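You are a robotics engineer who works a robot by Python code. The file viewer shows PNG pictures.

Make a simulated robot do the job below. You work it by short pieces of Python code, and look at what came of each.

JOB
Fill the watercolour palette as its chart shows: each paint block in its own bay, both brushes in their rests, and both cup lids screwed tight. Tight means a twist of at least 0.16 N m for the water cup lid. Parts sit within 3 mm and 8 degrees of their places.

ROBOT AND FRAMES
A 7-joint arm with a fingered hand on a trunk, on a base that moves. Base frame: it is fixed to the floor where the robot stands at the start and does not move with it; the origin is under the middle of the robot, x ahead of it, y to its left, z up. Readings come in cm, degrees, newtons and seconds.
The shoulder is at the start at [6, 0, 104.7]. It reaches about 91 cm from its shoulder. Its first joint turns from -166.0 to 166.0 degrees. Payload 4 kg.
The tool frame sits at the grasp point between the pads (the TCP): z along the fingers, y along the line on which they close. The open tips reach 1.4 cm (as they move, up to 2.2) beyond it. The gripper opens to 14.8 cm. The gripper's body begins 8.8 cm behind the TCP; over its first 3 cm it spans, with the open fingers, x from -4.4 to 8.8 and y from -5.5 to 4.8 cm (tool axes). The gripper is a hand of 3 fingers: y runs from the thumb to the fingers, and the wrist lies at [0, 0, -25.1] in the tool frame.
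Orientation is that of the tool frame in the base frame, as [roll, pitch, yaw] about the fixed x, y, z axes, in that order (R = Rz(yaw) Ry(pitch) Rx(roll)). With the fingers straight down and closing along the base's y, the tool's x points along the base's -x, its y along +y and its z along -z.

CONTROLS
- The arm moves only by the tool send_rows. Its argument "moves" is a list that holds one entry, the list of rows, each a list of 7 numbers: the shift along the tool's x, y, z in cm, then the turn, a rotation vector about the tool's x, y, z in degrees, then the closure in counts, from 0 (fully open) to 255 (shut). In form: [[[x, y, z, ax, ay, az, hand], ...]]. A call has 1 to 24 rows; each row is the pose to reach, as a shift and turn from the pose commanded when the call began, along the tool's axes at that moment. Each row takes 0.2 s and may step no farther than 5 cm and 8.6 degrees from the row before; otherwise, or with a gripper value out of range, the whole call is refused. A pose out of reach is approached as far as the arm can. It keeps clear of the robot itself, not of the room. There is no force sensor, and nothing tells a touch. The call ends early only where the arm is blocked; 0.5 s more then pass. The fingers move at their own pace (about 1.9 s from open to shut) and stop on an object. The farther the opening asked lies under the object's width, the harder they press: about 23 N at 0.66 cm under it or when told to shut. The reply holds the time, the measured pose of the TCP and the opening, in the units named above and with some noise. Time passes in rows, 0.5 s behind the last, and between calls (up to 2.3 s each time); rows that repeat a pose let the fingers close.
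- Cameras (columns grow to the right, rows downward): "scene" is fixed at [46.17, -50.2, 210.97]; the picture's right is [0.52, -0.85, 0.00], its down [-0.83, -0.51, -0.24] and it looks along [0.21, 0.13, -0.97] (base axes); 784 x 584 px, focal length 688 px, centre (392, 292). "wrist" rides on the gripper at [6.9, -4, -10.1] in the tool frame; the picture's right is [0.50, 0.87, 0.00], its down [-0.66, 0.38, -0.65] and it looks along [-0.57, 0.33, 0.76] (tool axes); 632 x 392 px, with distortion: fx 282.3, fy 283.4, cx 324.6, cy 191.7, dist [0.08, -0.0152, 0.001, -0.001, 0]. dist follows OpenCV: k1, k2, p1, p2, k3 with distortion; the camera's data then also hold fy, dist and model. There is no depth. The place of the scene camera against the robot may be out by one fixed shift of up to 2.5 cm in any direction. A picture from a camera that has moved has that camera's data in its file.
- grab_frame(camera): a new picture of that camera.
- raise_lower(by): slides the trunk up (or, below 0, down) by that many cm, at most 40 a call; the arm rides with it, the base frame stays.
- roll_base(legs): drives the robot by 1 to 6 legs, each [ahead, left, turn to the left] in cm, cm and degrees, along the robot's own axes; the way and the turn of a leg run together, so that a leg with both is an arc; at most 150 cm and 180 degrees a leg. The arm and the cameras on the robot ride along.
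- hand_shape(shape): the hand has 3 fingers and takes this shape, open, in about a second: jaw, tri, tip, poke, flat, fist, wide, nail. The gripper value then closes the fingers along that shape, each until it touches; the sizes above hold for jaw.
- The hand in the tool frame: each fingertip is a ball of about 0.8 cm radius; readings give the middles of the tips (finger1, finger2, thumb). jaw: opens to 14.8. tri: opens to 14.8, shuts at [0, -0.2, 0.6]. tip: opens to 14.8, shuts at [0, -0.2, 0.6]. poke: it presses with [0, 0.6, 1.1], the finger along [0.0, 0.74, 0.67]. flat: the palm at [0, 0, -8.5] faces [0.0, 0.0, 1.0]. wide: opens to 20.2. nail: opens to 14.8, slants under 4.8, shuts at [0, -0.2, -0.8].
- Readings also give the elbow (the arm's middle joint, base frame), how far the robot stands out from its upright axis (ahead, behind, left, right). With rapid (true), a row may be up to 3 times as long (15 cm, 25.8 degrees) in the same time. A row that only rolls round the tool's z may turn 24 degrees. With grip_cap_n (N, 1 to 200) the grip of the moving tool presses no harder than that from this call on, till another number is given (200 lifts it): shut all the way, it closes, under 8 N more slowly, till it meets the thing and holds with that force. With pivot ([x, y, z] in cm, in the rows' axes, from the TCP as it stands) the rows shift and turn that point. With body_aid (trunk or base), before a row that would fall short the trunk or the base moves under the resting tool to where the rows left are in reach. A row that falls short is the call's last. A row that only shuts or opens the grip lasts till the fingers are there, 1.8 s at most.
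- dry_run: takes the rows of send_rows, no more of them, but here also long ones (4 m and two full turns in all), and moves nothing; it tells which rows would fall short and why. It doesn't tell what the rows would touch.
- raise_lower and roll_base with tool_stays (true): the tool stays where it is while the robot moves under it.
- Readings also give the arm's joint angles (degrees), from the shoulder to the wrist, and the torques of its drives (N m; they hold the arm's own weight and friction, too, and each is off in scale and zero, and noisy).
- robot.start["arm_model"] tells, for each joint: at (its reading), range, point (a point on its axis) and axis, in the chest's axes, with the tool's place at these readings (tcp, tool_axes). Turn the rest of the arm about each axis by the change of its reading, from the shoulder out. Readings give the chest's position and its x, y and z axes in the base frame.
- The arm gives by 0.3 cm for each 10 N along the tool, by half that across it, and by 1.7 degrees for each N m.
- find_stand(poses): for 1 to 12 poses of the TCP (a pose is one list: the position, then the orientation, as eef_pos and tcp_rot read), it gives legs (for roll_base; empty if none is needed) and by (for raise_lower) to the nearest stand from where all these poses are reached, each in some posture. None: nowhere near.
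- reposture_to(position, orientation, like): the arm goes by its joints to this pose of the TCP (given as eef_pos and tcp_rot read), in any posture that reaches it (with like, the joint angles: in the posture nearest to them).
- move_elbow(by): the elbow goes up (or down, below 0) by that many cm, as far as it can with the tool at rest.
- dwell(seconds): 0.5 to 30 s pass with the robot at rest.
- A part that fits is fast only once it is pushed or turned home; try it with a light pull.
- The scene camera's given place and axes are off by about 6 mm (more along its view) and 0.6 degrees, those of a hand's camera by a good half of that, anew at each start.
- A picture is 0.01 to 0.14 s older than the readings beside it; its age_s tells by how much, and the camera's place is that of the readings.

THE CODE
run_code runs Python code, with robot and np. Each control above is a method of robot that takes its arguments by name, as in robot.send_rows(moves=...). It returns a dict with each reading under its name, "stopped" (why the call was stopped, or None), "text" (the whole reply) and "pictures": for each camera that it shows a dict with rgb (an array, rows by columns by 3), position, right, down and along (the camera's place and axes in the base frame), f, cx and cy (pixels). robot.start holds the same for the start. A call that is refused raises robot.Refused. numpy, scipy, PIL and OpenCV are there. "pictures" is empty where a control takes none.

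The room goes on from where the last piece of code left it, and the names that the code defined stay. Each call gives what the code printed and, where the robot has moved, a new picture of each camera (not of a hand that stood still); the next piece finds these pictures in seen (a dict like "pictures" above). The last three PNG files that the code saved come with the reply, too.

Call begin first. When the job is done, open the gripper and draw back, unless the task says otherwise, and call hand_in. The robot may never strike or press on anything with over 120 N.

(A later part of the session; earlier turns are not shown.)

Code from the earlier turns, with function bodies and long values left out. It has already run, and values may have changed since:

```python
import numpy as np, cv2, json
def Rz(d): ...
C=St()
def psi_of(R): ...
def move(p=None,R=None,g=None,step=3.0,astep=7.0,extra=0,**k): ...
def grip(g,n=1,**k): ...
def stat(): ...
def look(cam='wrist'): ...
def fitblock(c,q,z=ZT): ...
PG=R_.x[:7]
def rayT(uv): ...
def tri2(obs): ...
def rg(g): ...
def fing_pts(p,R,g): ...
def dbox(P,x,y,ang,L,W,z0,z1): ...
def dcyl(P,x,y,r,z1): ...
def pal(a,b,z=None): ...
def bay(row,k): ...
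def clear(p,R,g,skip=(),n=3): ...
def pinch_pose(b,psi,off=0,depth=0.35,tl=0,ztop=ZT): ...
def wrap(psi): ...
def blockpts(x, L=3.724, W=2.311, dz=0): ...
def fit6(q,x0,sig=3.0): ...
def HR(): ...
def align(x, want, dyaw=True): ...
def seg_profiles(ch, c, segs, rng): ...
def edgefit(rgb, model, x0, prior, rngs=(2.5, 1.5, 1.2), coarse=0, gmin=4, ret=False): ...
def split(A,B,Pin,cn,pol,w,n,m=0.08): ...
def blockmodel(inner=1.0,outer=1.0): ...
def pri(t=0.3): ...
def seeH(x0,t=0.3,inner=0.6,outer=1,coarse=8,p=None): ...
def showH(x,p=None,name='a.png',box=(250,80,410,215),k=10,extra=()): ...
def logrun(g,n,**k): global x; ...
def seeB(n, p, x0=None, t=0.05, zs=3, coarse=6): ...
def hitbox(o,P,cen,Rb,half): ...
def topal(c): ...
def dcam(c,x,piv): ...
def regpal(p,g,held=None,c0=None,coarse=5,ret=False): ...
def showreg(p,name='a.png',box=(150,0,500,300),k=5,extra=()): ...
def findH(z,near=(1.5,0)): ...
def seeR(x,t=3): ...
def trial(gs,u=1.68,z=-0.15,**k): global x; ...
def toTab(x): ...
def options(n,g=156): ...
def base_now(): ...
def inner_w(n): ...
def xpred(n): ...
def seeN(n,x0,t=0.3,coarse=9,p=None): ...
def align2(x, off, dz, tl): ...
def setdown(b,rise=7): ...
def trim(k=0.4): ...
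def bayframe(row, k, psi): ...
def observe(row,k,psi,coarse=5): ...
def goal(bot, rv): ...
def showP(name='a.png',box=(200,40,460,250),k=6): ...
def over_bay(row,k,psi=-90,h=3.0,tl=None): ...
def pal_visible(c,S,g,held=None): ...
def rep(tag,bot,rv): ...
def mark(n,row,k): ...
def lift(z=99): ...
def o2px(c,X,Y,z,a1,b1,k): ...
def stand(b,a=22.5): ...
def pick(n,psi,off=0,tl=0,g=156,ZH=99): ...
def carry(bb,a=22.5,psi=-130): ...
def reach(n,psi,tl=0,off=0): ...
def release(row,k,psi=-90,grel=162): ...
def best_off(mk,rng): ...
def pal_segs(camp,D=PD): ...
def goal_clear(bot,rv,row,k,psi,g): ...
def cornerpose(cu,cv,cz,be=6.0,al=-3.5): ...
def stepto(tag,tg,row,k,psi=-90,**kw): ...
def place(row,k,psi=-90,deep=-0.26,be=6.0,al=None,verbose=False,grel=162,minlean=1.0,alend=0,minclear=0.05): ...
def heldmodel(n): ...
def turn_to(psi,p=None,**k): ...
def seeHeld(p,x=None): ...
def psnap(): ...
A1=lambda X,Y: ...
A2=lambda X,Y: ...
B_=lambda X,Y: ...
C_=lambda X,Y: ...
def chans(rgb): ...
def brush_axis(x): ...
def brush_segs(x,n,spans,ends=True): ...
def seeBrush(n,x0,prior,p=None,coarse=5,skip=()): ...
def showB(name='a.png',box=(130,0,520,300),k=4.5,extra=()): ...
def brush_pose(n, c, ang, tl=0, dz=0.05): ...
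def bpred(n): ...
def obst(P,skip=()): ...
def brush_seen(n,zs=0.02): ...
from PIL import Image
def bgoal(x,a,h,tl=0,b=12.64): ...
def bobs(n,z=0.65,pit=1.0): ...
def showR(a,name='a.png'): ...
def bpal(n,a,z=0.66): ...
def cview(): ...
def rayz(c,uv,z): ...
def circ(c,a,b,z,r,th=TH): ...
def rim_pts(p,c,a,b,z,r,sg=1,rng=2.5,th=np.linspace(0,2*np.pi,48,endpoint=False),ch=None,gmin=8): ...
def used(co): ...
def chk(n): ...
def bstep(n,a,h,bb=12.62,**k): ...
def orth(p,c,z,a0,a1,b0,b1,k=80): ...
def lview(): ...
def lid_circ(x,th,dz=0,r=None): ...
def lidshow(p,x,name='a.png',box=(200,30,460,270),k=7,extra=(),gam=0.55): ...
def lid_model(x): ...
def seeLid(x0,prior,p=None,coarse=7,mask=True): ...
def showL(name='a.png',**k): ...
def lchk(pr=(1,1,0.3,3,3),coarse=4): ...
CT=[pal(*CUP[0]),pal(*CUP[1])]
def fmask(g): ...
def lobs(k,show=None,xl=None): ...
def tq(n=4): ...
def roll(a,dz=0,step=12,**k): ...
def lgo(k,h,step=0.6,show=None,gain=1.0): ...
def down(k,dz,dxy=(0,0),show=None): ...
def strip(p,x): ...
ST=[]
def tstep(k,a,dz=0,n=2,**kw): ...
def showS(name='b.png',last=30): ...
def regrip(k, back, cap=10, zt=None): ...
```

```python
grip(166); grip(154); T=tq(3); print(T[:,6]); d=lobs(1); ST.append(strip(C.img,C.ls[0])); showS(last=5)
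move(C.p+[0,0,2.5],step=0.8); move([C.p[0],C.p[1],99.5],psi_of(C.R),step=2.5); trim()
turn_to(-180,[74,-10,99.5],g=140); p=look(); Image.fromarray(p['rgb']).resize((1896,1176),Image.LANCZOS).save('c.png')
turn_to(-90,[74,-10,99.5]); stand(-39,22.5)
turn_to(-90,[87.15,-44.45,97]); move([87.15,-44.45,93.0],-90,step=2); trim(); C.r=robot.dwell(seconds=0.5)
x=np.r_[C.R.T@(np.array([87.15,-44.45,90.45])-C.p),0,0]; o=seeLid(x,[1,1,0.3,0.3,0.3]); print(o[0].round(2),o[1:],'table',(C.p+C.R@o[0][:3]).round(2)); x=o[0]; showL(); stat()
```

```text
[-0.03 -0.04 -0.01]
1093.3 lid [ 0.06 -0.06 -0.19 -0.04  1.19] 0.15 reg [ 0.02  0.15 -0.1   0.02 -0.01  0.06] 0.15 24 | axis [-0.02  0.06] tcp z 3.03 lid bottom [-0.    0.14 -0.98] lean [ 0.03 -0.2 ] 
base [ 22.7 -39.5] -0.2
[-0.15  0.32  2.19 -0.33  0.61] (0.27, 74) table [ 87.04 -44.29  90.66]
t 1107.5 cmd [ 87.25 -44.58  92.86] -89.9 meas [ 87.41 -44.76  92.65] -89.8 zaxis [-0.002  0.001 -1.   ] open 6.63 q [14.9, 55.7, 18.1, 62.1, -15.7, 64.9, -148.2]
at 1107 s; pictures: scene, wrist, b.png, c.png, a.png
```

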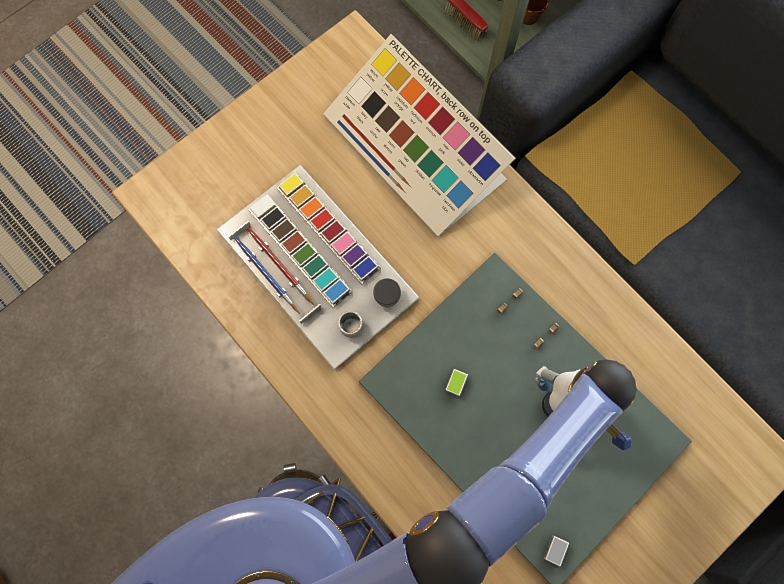

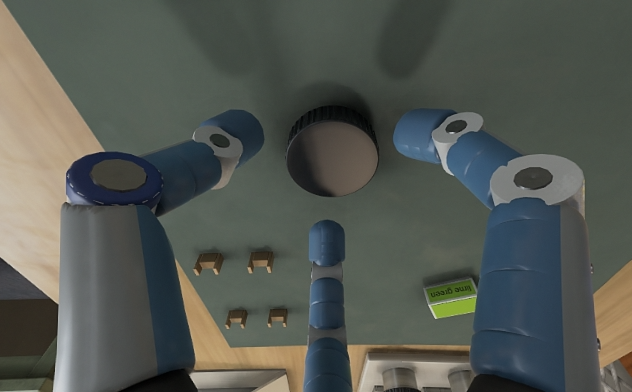

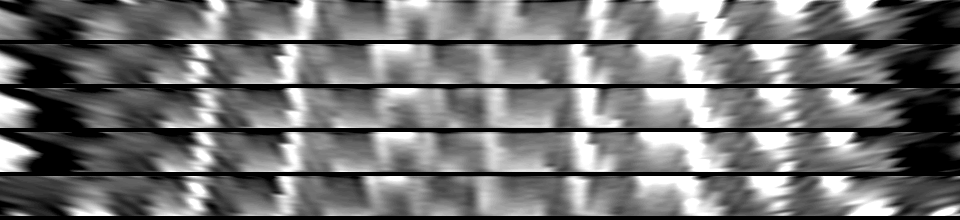

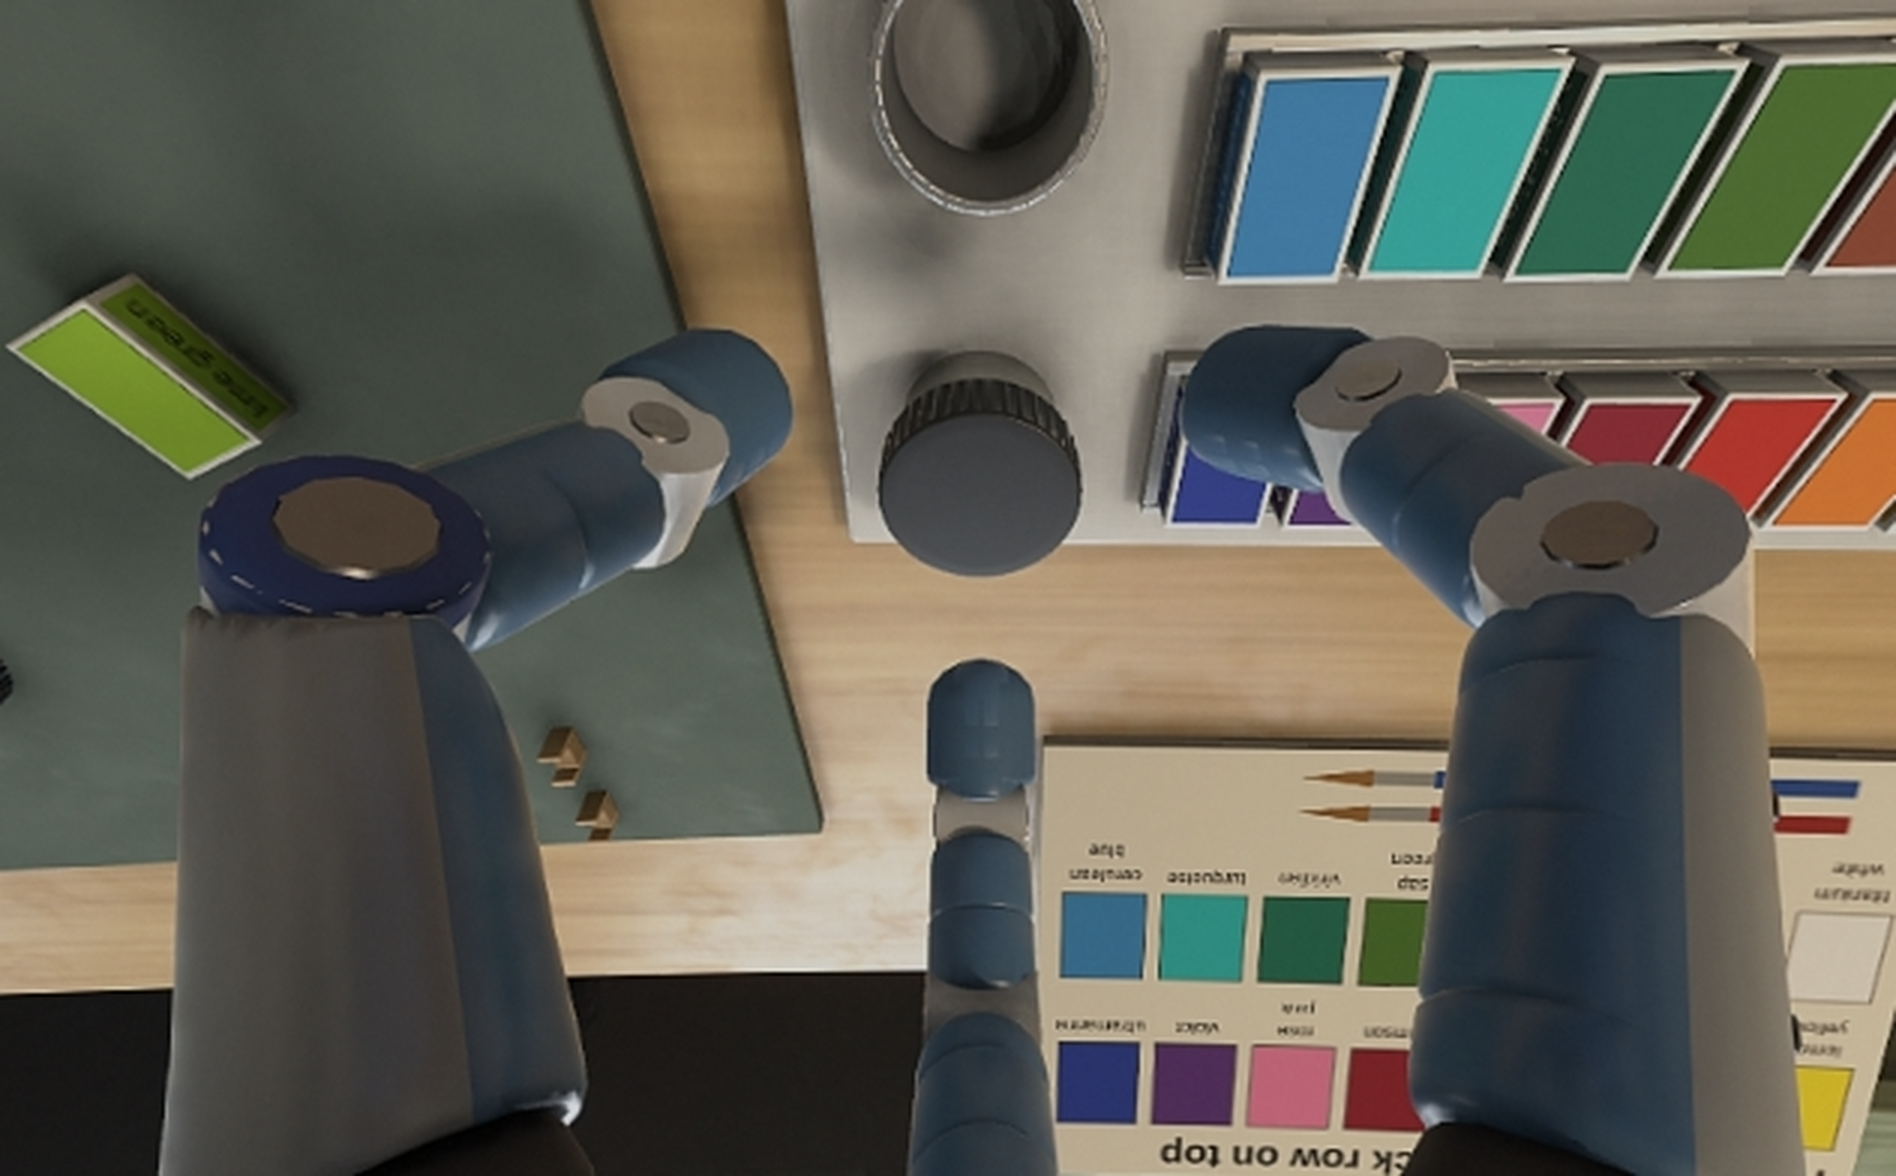

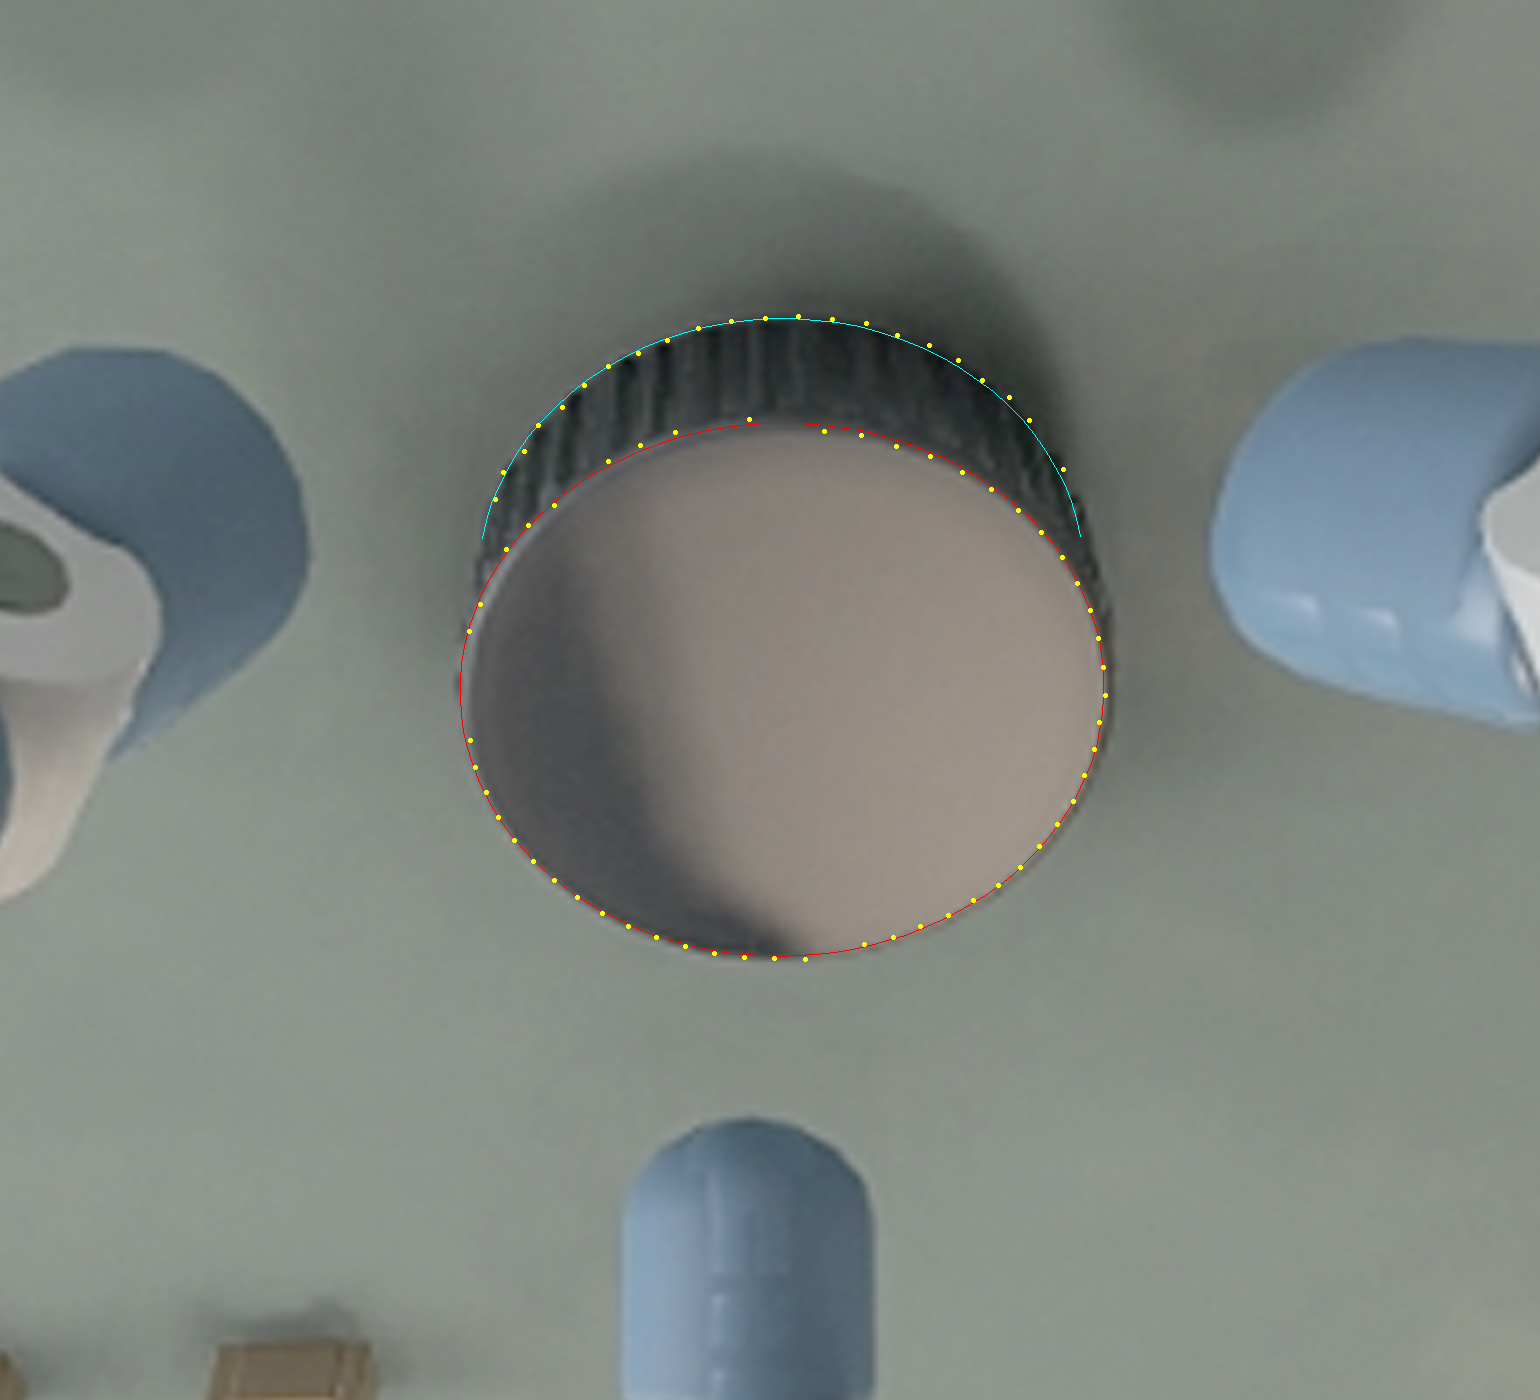

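```python
move(C.p+C.R@np.r_[x[:2],x[2]-1.1],g=152,step=0.6)
C.ls=(np.r_[0,0,1.1,0,1.],None); x=lchk((1,1,.3,.5,.5))
move(C.p+C.R@(x[:3]-[0.04,-0.04,0.03]),step=0.4)
C.ls=(np.r_[0,0,0.03,0,1.],None); x=lchk((1,1,.3,.5,.5)); stat()
grip(160,grip_cap_n=10); grip(167); lchk(); grip(174); lchk(); grip(181); lchk()
for i in range(2): C.r=robot.dwell(seconds=0.6); lchk()
move(C.p+[0,0,1.2],step=0.4); lchk(); showL()
```

```text
1109.0 lid [ 0.03  0.06  1.08 -0.17  0.97] (0.2, 72) tips [[3.16, 1.96, 0.59], [-3.23, 1.95, 0.55], [-0.08, -3.82, 0.54]] open 5.86 j7 0.0
1110.0 lid [ 0.1  -0.19 -0.02  0.11  1.19] (0.28, 60) tips [[3.16, 1.96, 0.59], [-3.23, 1.95, 0.55], [-0.08, -3.82, 0.54]] open 5.86 j7 -0.02
t 1110.0 cmd [ 86.96 -44.23  90.71] -89.9 meas [ 87.16 -44.28  90.52] -89.8 zaxis [-0.002  0.001 -1.   ] open 5.86 q [14.6, 56.8, 17.9, 64.3, -16.1, 61.8, -147.3]
1111.3 lid [ 0.03 -0.06 -0.03 -0.12  1.42] (0.22, 52) tips [[2.71, 1.61, 0.49], [-2.71, 1.6, 0.5], [0.02, -3.11, 0.5]] open 5.02 j7 -0.02
1112.2 lid [ 0.08 -0.1  -0.09 -0.25  1.68] (0.28, 55) tips [[2.66, 1.47, 0.51], [-2.57, 1.44, 0.45], [-0.03, -3.02, 0.55]] open 4.71 j7 -0.02
1112.8 lid [ 0.06 -0.08 -0.08 -1.33  1.53] (0.24, 55) tips [[2.66, 1.47, 0.51], [-2.49, 1.45, 0.48], [0.02, -3.02, 0.49]] open 4.61 j7 -0.03
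1113.4 lid [ 0.06 -0.07 -0.07 -1.1   1.58] (0.23, 53) tips [[2.66, 1.47, 0.51], [-2.49, 1.45, 0.48], [0.02, -3.02, 0.49]] open 4.6 j7 -0.02
1114.0 lid [-0.    0.01 -0.    0.52  1.07] (0.17, 51) tips [[2.66, 1.47, 0.51], [-2.49, 1.45, 0.48], [0.02, -3.02, 0.49]] open 4.6 j7 -0.03
1114.9 lid [ 0.04 -0.07 -0.07  0.1   1.47] (0.18, 59) tips [[2.66, 1.47, 0.51], [-2.61, 1.42, 0.5], [0.02, -3.02, 0.49]] open 4.64 j7 -0.07
at 1115 s; pictures: scene, wrist, a.png
```

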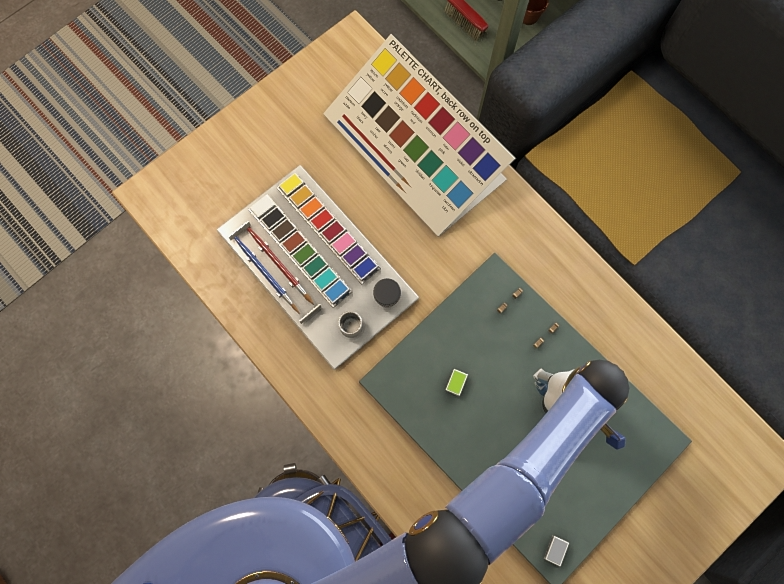

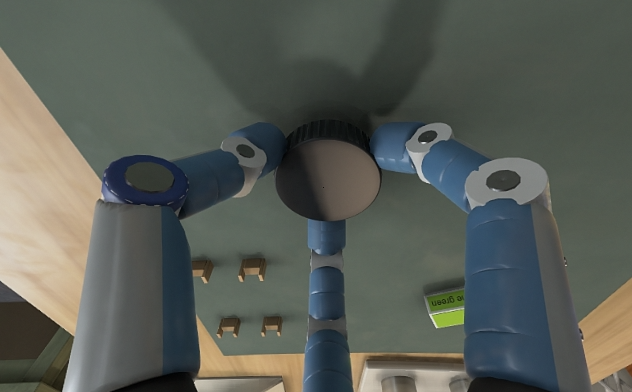

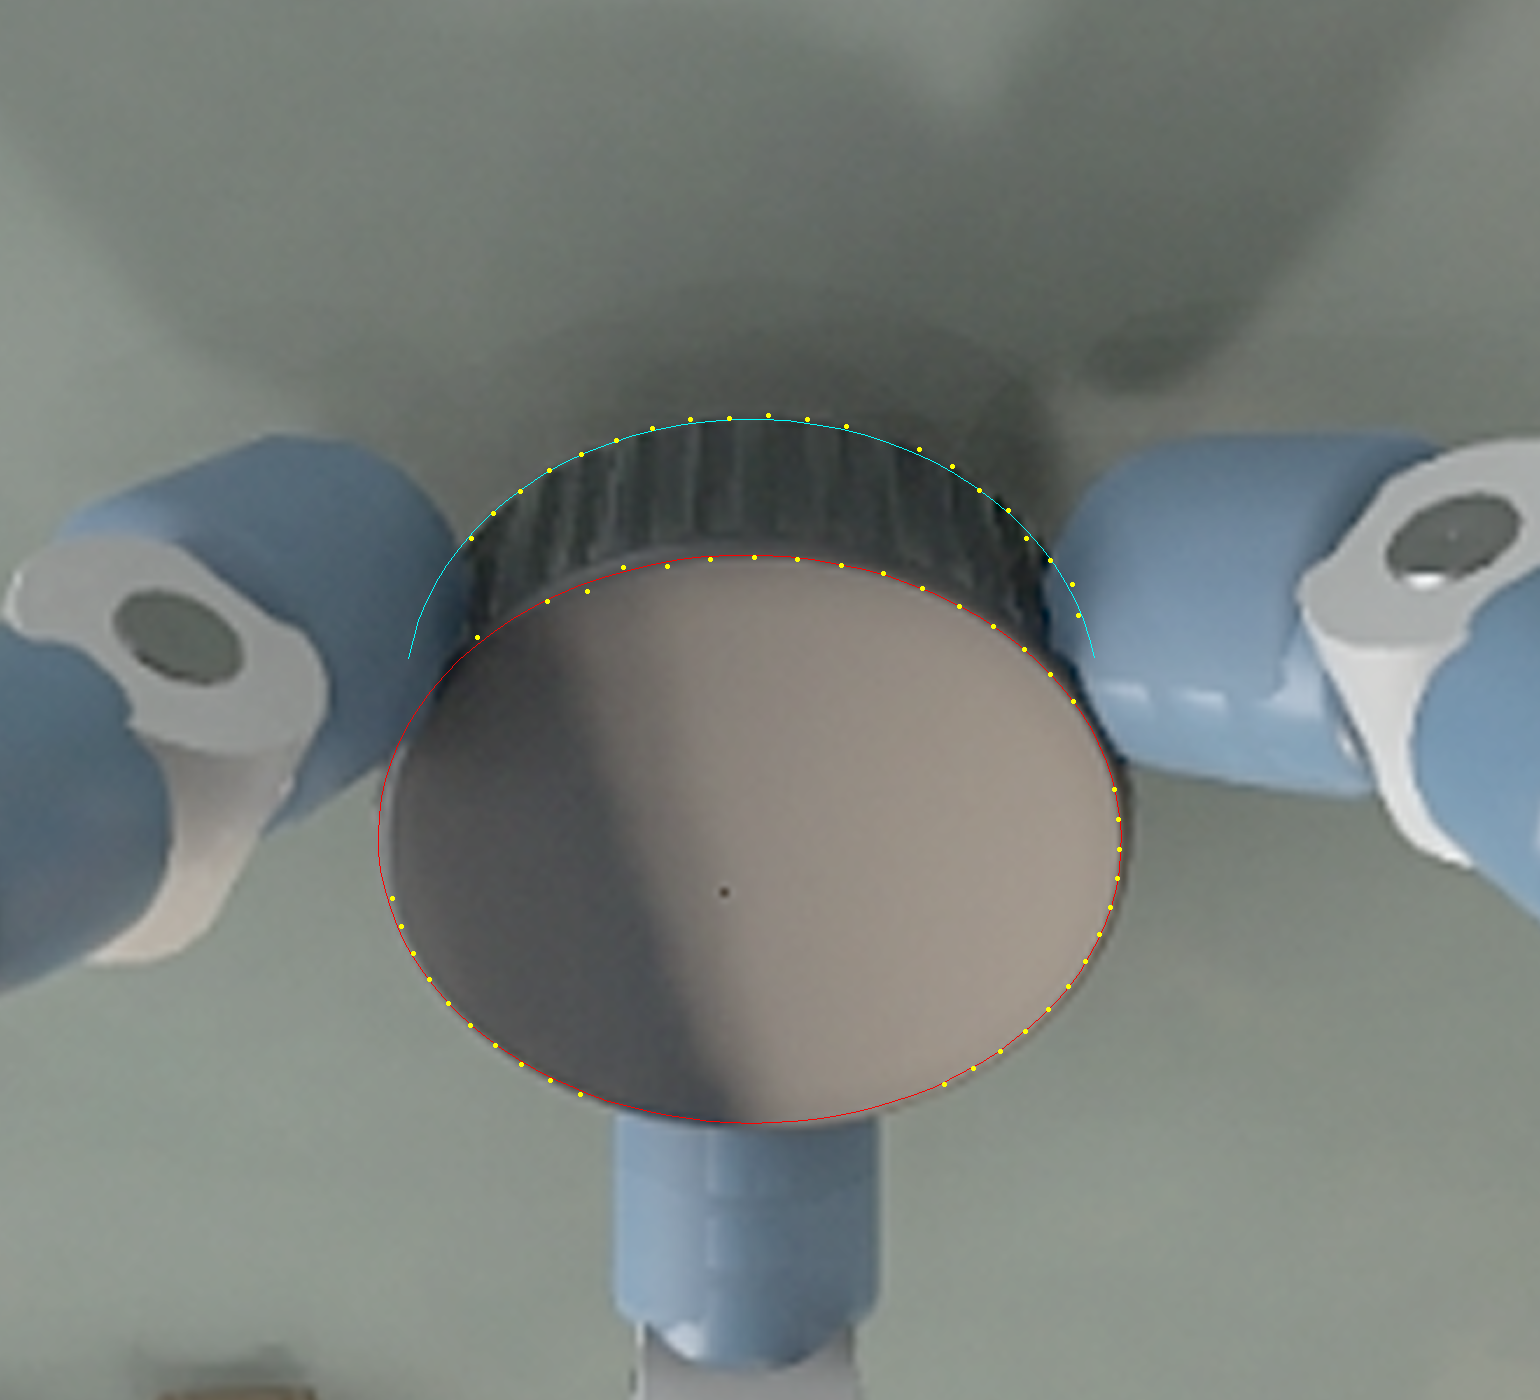

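```python
move([C.p[0]-1,C.p[1],97],-90,step=2); trim()
turn_to(-90,[72,-39,99.5],step=2.5); stand(-10,21.5); lchk()
turn_to(-65,[CT[0][0],CT[0][1],97.5],step=2); stat()
BIAS=np.array([0.04,-0.09])
def lgo(k,h,step=0.6,show=None):
    d=lobs(k); move(C.p+Rz(PG[2])@np.r_[BIAS-d[:2],h-d[2]],psi_of(C.R),step=step); return lobs(k,show)
d=lgo(0,1.6); d=lgo(0,0.6,0.4,'a.png'); T0=tq(3); print(T0.mean(0).round(2)); stat()
```

```text
base [ 21.4 -10.7] -0.5
1120.7 lid [ 0.09 -0.1  -0.17 -0.91  2.06] (0.17, 60) tips [[2.58, 1.5, 0.51], [-2.54, 1.43, 0.55], [0.02, -3.02, 0.49]] open 4.6 j7 0.01
t 1122.4 cmd [69.18 -9.87 97.54] -65.1 meas [69.03 -9.85 97.61] -65.2 zaxis [ 0.     0.002 -1.   ] open 4.6 q [22.5, 23.0, 28.3, 111.9, -14.2, 48.4, -161.8]
1122.4 lid [ 0.11 -0.08 -0.18  1.02  1.68] 0.21 reg [ 0.01 -0.13  0.13 -0.01 -0.12 -0.14] 0.14 26 | axis [-0.15 -0.08] tcp z 7.88 lid bottom [-0.07 -0.19  3.87] lean [0.14 0.07] rim off [-0.03 -0.06] (22)
1123.7 lid [ 0.12 -0.06 -0.17  1.85  0.83] 0.2 reg [-0.   -0.09  0.08 -0.    0.16 -0.1 ] 0.15 32 | axis [-0.03 -0.03] tcp z 5.61 lid bottom [ 0.01 -0.15  1.58] lean [-0.23  0.01] 
1123.7 lid [ 0.13 -0.05 -0.16  2.08  0.38] 0.2 reg [-0.   -0.09  0.08 -0.    0.16 -0.11] 0.16 32 | axis [-0.03 -0.03] tcp z 5.61 lid bottom [-0.   -0.16  1.57] lean [-0.23  0.01] 
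1124.7 lid [ 0.12 -0.03 -0.13  1.99  0.06] 0.27 reg [-0.02 -0.11  0.16 -0.07 -0.07  0.15] 0.1 31 | axis [ 0.04 -0.03] tcp z 4.7 lid bottom [ 0.06 -0.14  0.63] lean [0.   0.04] 
[ 0.18 -8.95  2.5  -5.17 -0.04  0.03 -0.01]
t 1125.7 cmd [69.33 -9.7  94.31] -65.1 meas [69.16 -9.67 94.38] -65.2 zaxis [ 0.     0.002 -1.   ] open 4.69 q [21.0, 26.7, 26.8, 113.1, -16.8, 44.0, -159.5]
at 1126 s; pictures: scene, wrist, a.png
```

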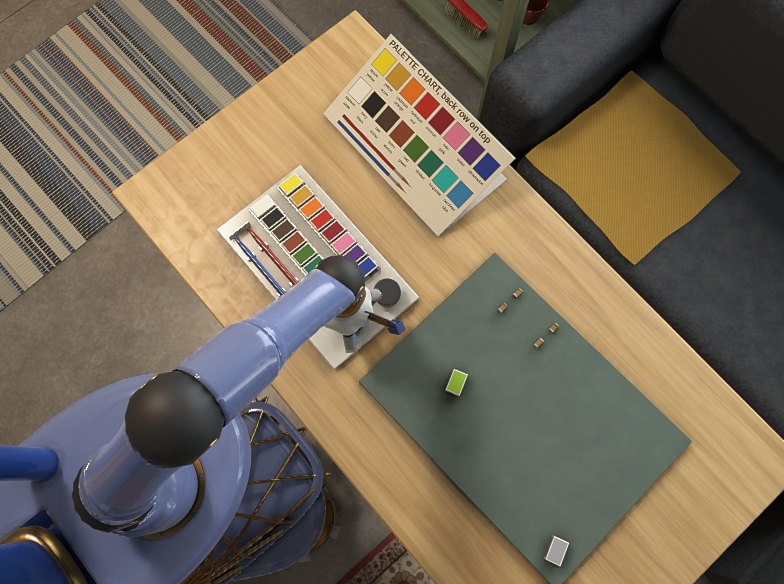

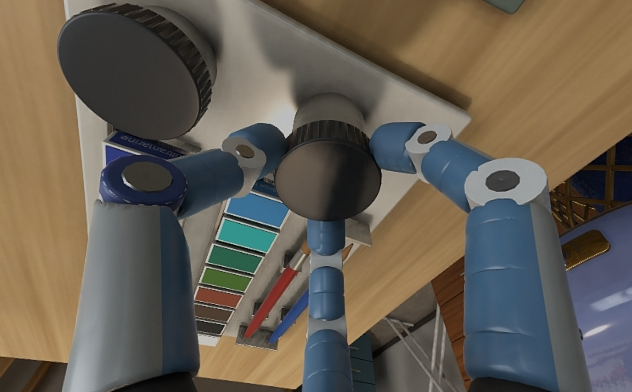

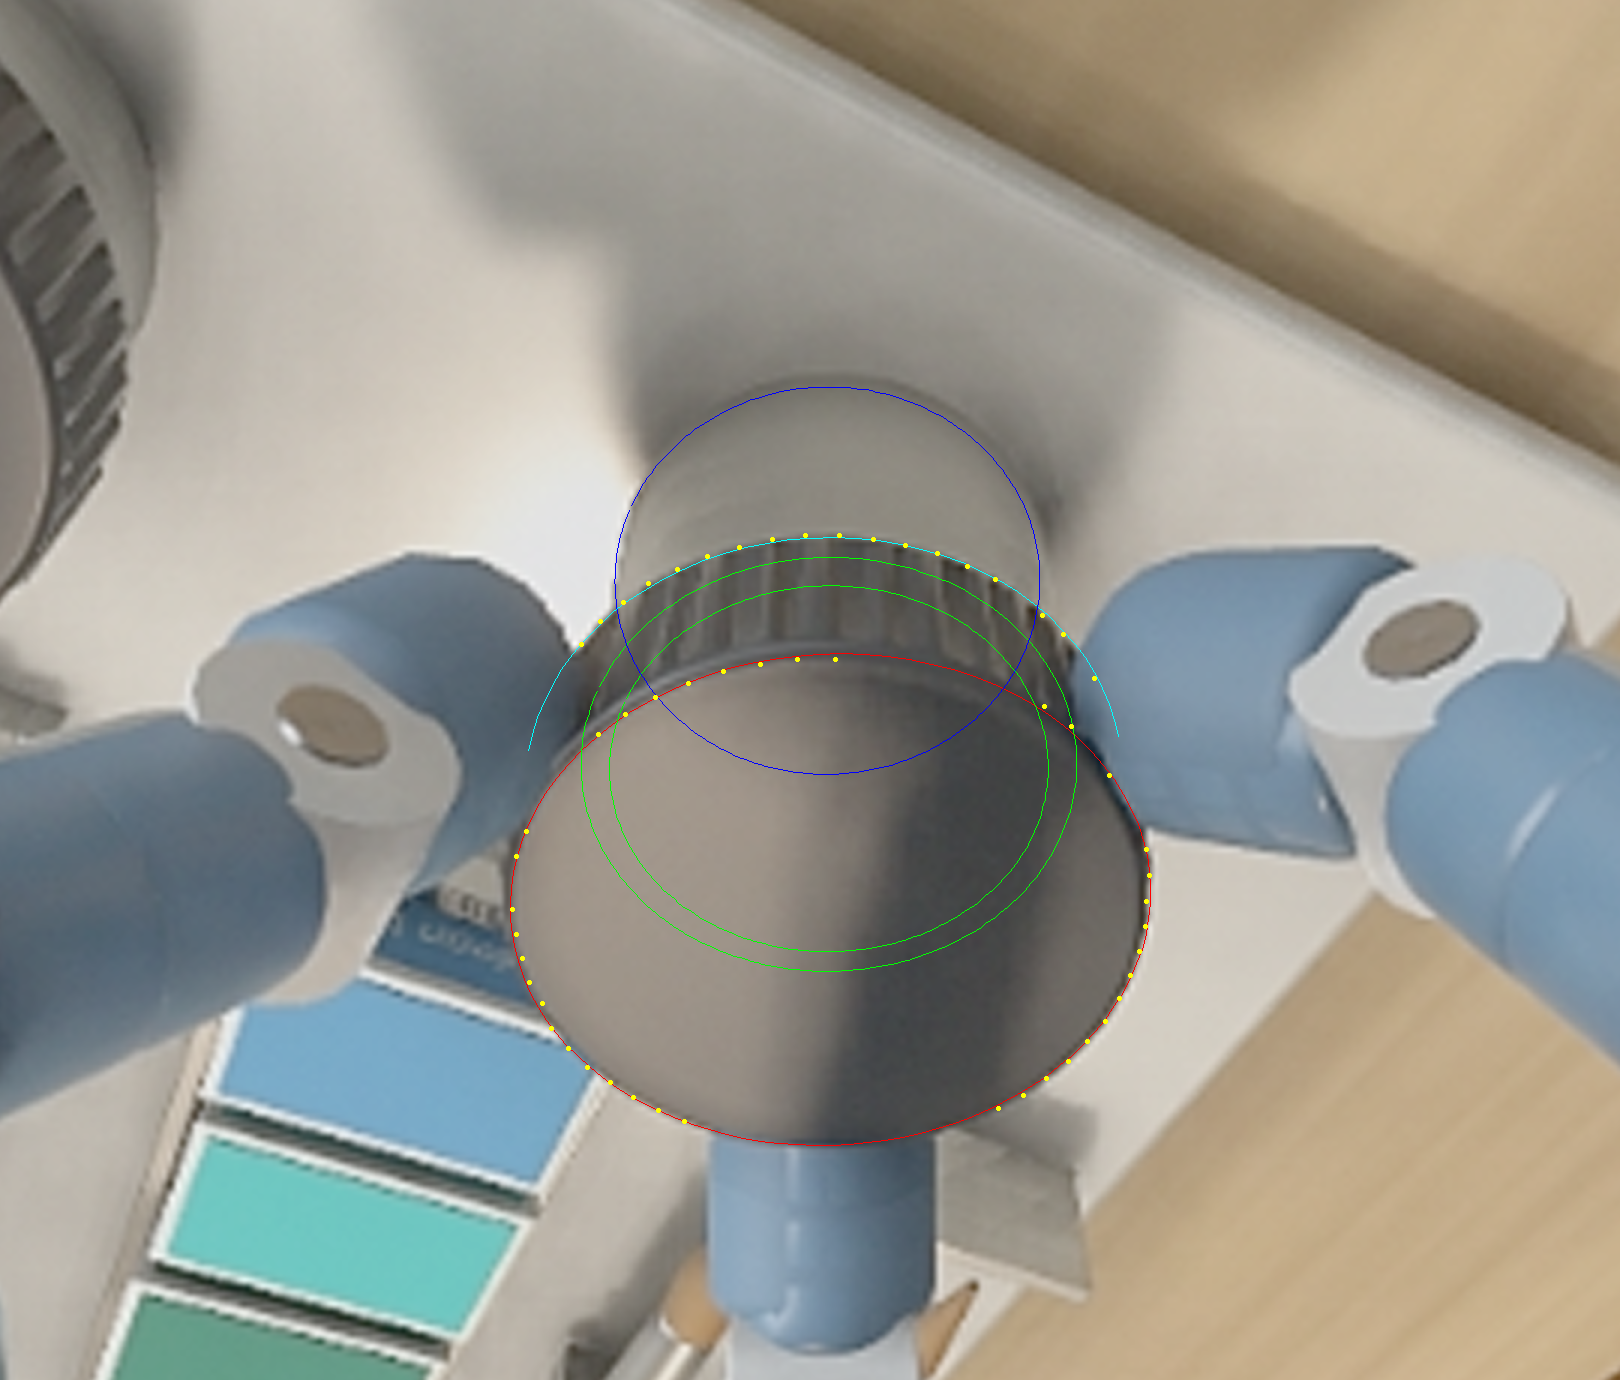

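```python
BIAS=np.array([0.03,-0.13])
for i in range(6):
    e=BIAS-d[:2]; e=e*(np.abs(e)>0.035)*0.8*(d[2]>0.1)
    d,T=down(0,0.22,e,show='a.png')
    if T[1]>1.3: break
```

```text
1127.0 lid [ 0.09 -0.04 -0.09 -0.01 -1.5 ] 0.23 reg [ 0.19 -0.14  0.05 -0.08 -0.05  0.13] 0.09 34 | axis [0.09 0.05] tcp z 4.41 lid bottom [ 0.12 -0.04  0.3 ] lean [0.14 0.1 ] 
    cmd z 4.22 tips [[2.48, 1.51, 0.45], [-2.61, 1.36, 0.47], [0.02, -3.02, 0.49]] dT [ 0.35 -0.2  -0.03  0.25  0.   -0.05 -0.04]
1128.2 lid [ 0.08 -0.04 -0.11 -0.42 -0.98] 0.2 reg [ 0.12 -0.09  0.07 -0.09 -0.18  0.26] 0.13 36 | axis [0.07 0.03] tcp z 4.31 lid bottom [ 0.11 -0.06  0.22] lean [0.13 0.01] 
    cmd z 4.0 tips [[2.5, 1.43, 0.5], [-2.53, 1.36, 0.46], [0.02, -3.02, 0.49]] dT [ 0.22  0.77 -0.62  0.85 -0.06 -0.01  0.02]
1129.3 lid [ 0.13 -0.05 -0.08 -0.72 -1.97] 0.23 reg [ 0.01 -0.05  0.1   0.02  0.21  0.1 ] 0.08 34 | axis [-0.07 -0.02] tcp z 3.94 lid bottom [-0.03 -0.15 -0.18] lean [-0.15  0.16] 
    cmd z 3.78 tips [[2.59, 1.39, 0.49], [-2.55, 1.43, 0.49], [0.02, -3.02, 0.49]] dT [ 0.48  0.24 -0.26  0.52 -0.01  0.03 -0.03]
1130.5 lid [ 0.1  -0.07 -0.13 -0.42 -1.81] 0.17 reg [ 0.17 -0.18  0.11 -0.05  0.12  0.04] 0.08 33 | axis [-0.05 -0.04] tcp z 3.74 lid bottom [ 0.01 -0.14 -0.33] lean [-0.06  0.23] 
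    cmd z 3.56 tips [[2.59, 1.39, 0.49], [-2.55, 1.43, 0.49], [0.02, -3.02, 0.49]] dT [ 0.91  0.74 -1.19  1.45 -0.11  0.24 -0.  ]
1131.5 lid [ 0.09 -0.07 -0.14 -0.3  -2.01] 0.22 reg [ 0.19 -0.12  0.08 -0.08 -0.05  0.22] 0.15 32 | axis [-0.05  0.02] tcp z 3.67 lid bottom [ 0.02 -0.07 -0.39] lean [0.16 0.21] 
    cmd z 3.34 tips [[2.49, 1.4, 0.56], [-2.62, 1.36, 0.44], [0.02, -3.02, 0.49]] dT [ 0.73  1.68 -1.93  2.17 -0.17  0.3   0.06]
at 1132 s; pictures: scene, wrist, a.png
```

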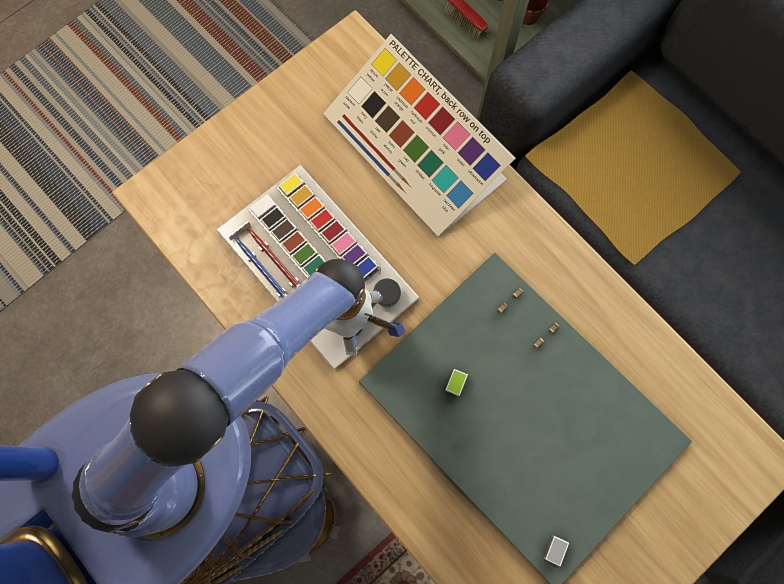

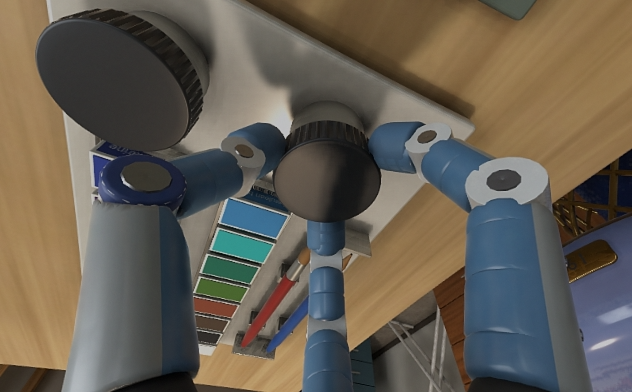

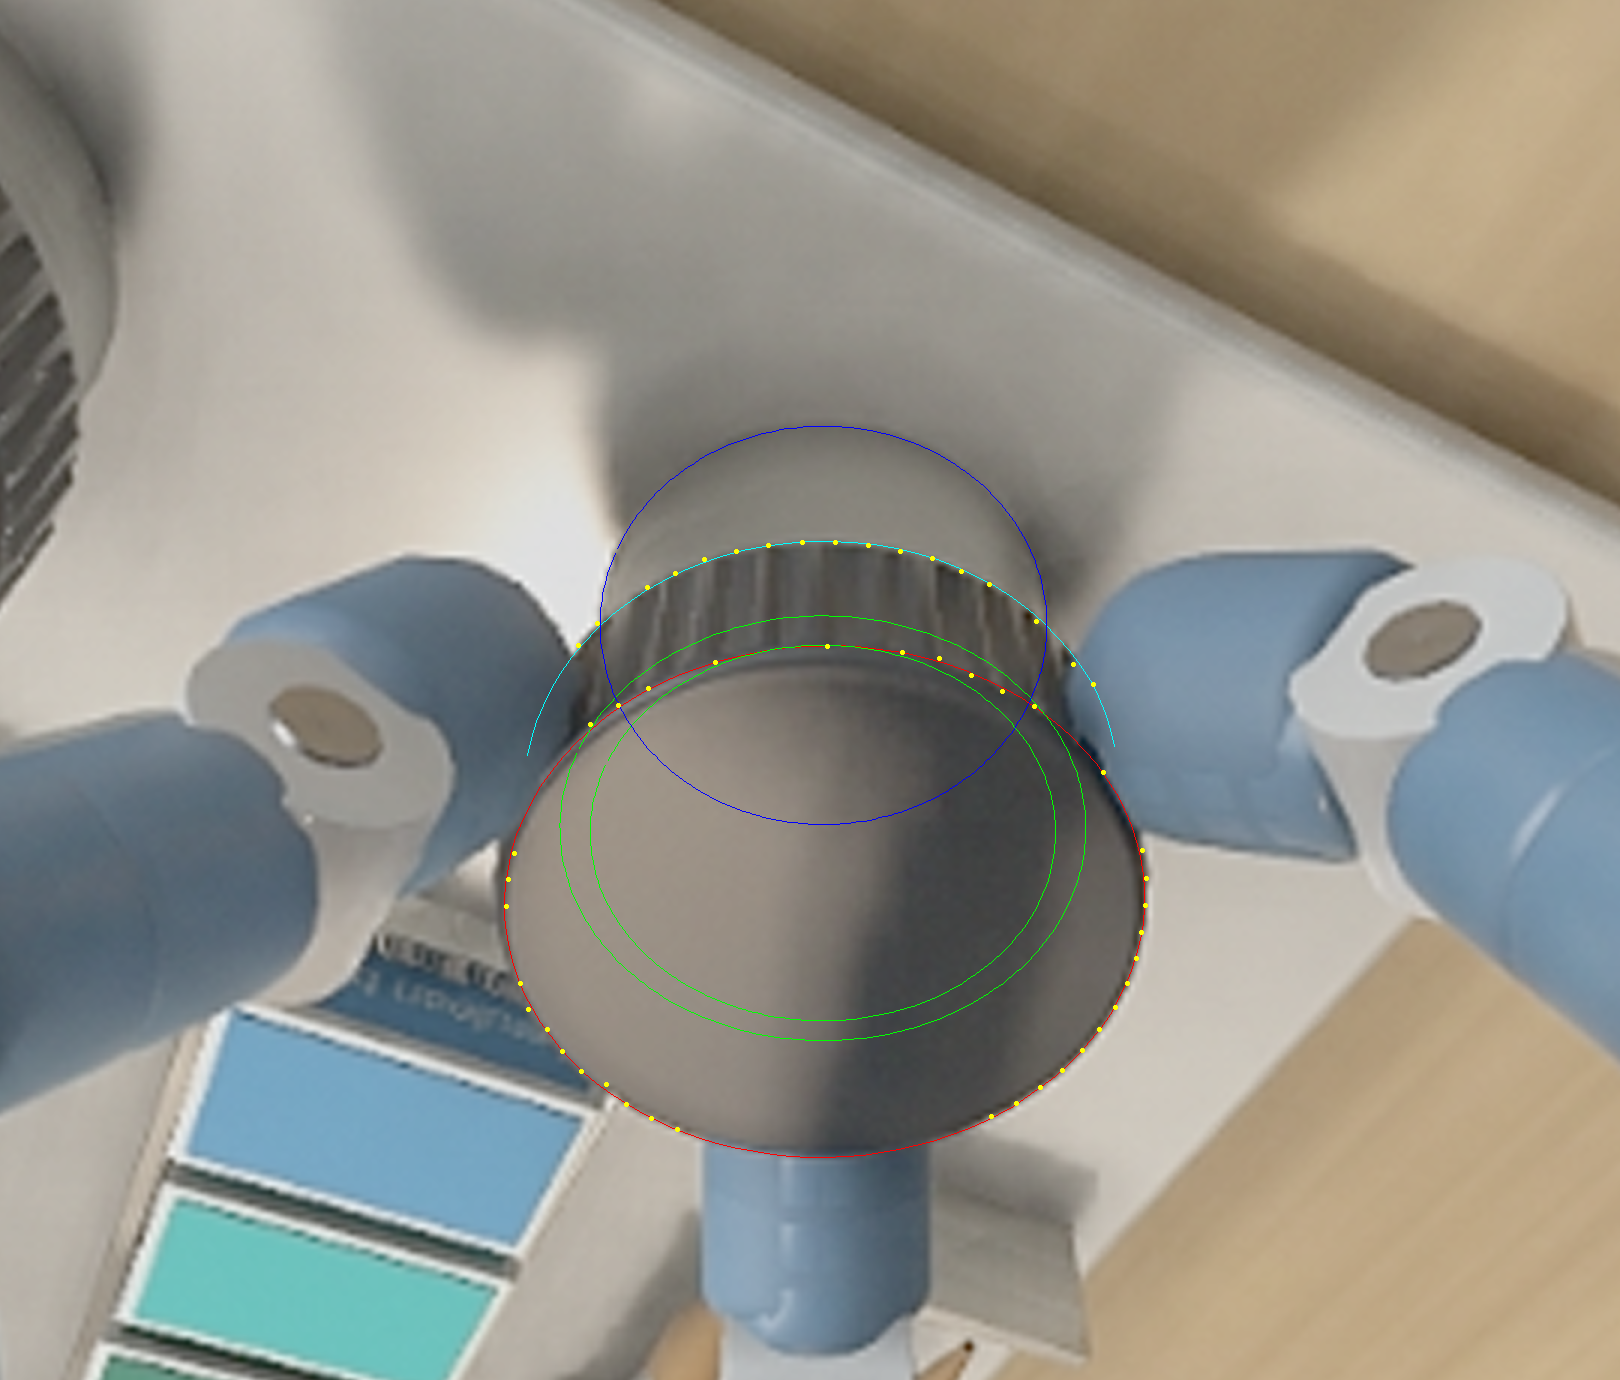

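```python
C.turn=0; ST.clear(); ST.append(strip(C.img,C.ls[0])); move(C.p+[0.04,-0.03,0.04],step=0.2)
for i in range(18):
    t7=tstep(0,20,0.014)
    if abs(t7)>0.12 or C.r['joint angles'][6]>148: break
showL('a.png'); showS(); print(C.r['fingertips'])
```

```text
turn 20 j7 -141.6 tq7 [0.   0.02] T [ 0.4 -7.3  0.8 -3.3 -0.1  0. ] z cmd/meas 3.36 3.61 lid [ 0.12 -0.08 -0.24 -0.17 -2.63] reg [ 0.11 -0.15  0.01 -0.    0.01 -0.04] 29 bottom [-0.02 -0.11 -0.32]
turn 40 j7 -124.2 tq7 [-0.01  0.01] T [ 0.4 -7.4  0.7 -3.3 -0.1  0.1] z cmd/meas 3.35 3.6 lid [ 0.07 -0.12 -0.19 -2.83 -0.5 ] reg [-0.06 -0.16 -0.04 -0.01  0.16  0.03] 41 bottom [-0.04 -0.18 -0.32]
turn 60 j7 -106.7 tq7 [0.04 0.01] T [ 0.5 -7.6  0.3 -3.7 -0.1  0. ] z cmd/meas 3.34 3.53 lid [ 0.12 -0.1  -0.24 -3.69  0.38] reg [ 0.08 -0.13  0.08 -0.03  0.03 -0.08] 46 bottom [-0.1  -0.16 -0.29]
turn 80 j7 -89.7 tq7 [0.04 0.05] T [ 1.2 -8.  -0.3 -3.4 -0.1  0.3] z cmd/meas 3.32 3.52 lid [ 0.09 -0.08 -0.23 -3.1   0.88] reg [ 0.17 -0.06 -0.01 -0.01 -0.09 -0.13] 38 bottom [-0.13 -0.1  -0.3 ]
turn 100 j7 -71.7 tq7 [-0.07  0.  ] T [-0.1 -7.2  0.8 -2.4  0.2  0.4] z cmd/meas 3.31 3.51 lid [ 0.05 -0.09 -0.26 -1.42 -0.67] reg [ 0.15 -0.02 -0.15  0.13 -0.02  0.08] 42 bottom [-0.11 -0.03 -0.41]
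turn 120 j7 -54.4 tq7 [-0.05  0.04] T [-0.3 -7.1  0.6 -2.6  0.1  0.5] z cmd/meas 3.29 3.5 lid [ 0.06 -0.07 -0.22 -1.06 -1.47] reg [-0.09  0.   -0.05  0.    0.12  0.08] 35 bottom [-0.13  0.03 -0.42]
turn 140 j7 -37.2 tq7 [0.06 0.03] T [-0.2 -7.3  0.3 -2.5  0.1  0.4] z cmd/meas 3.28 3.48 lid [ 0.07 -0.08 -0.23 -1.77 -0.1 ] reg [-0.06  0.02  0.03 -0.05  0.18 -0.08] 33 bottom [-0.15  0.04 -0.41]
turn 160 j7 -20.3 tq7 [-0.01  0.  ] T [-0.1 -7.9 -0.5 -3.3  0.1  0.4] z cmd/meas 3.27 3.49 lid [ 0.05 -0.05 -0.18  0.19  0.11] reg [ 0.01 -0.08  0.07  0.15  0.08 -0.08] 26 bottom [-0.11  0.07 -0.5 ]
turn 180 j7 -3.4 tq7 [-0.03  0.01] T [-0.2 -7.8 -0.6 -3.4  0.1  0.4] z cmd/meas 3.25 3.47 lid [ 0.08 -0.05 -0.2  -0.73 -0.03] reg [-0.02 -0.07 -0.06 -0.01  0.12  0.11] 30 bottom [-0.07  0.08 -0.46]
turn 200 j7 14.0 tq7 [0.   0.01] T [-0.3 -7.8 -0.8 -3.3  0.1  0.4] z cmd/meas 3.24 3.49 lid [ 0.11 -0.01 -0.2   1.06 -1.15] reg [ 0.14 -0.02  0.02  0.06  0.02  0.26] 16 bottom [ 0.   0.1 -0.5]
turn 220 j7 30.9 tq7 [-0.01  0.01] T [ 0.4 -7.7 -2.  -2.6 -0.1  0.6] z cmd/meas 3.22 3.49 lid [ 0.11 -0.05 -0.22 -0.31  1.24] reg [ 0.06 -0.1  -0.03  0.05 -0.   -0.1 ] 8 bottom [-0.04  0.11 -0.52]
turn 240 j7 48.2 tq7 [0.05 0.  ] T [ 0.3 -7.6 -2.3 -2.6 -0.2  0.6] z cmd/meas 3.21 3.47 lid [ 0.14 -0.06 -0.22 -0.31  0.55] no reg
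turn 260 j7 65.3 tq7 [-0.01  0.01] T [-0.5 -8.  -1.7 -4.   0.2  0.1] z cmd/meas 3.2 3.46 lid [ 0.11 -0.04 -0.24  1.3   0.72] reg [ 0.07  0.01  0.03 -0.   -0.   -0.04] 10 bottom [ 0.09  0.07 -0.45]
turn 280 j7 82.2 tq7 [0.01 0.01] T [ 0.1 -7.8 -3.  -3.8  0.1  0. ] z cmd/meas 3.18 3.45 lid [ 0.12 -0.05 -0.24  0.71  0.57] reg [ 0.04  0.03  0.14  0.07 -0.02 -0.17] 20 bottom [ 0.08  0.04 -0.49]
turn 300 j7 98.1 tq7 [0.   0.01] T [ 0.5 -7.7 -4.2 -4.  -0.1 -0.1] z cmd/meas 3.17 3.46 lid [ 0.12 -0.05 -0.19  0.3  -1.44] reg [ 0.04  0.04  0.02  0.06 -0.   -0.09] 27 bottom [ 0.08 -0.01 -0.6 ]
turn 320 j7 115.2 tq7 [0.01 0.01] T [-0.6 -7.7 -3.1 -3.2  0.1  0.4] z cmd/meas 3.15 3.44 lid [ 0.14 -0.1  -0.22 -1.09  0.1 ] reg [ 0.14 -0.01 -0.01  0.03 -0.07 -0.06] 36 bottom [ 0.09 -0.02 -0.57]
turn 340 j7 132.0 tq7 [0.04 0.02] T [ 0.1 -7.9 -4.1 -3.8  0.1  0.2] z cmd/meas 3.14 3.41 lid [ 0.08 -0.06 -0.17 -0.42 -1.5 ] reg [ 0.15 -0.14  0.1  -0.12 -0.04 -0.15] 30 bottom [ 0.02 -0.08 -0.58]
turn 360 j7 149.4 tq7 [0.02 0.02] T [-0.1 -7.7 -4.7 -3.5  0.   0.2] z cmd/meas 3.13 3.43 lid [ 0.14 -0.05 -0.2  -0.13 -2.26] reg [ 0.12  0.02  0.03  0.03  0.05 -0.01] 30 bottom [ 0.01 -0.1  -0.62]
[[2.63, 1.39, 0.45], [-2.52, 1.38, 0.45], [0.0, -2.98, 0.53]]
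at 1155 s; pictures: scene, wrist, a.png, b.png
```

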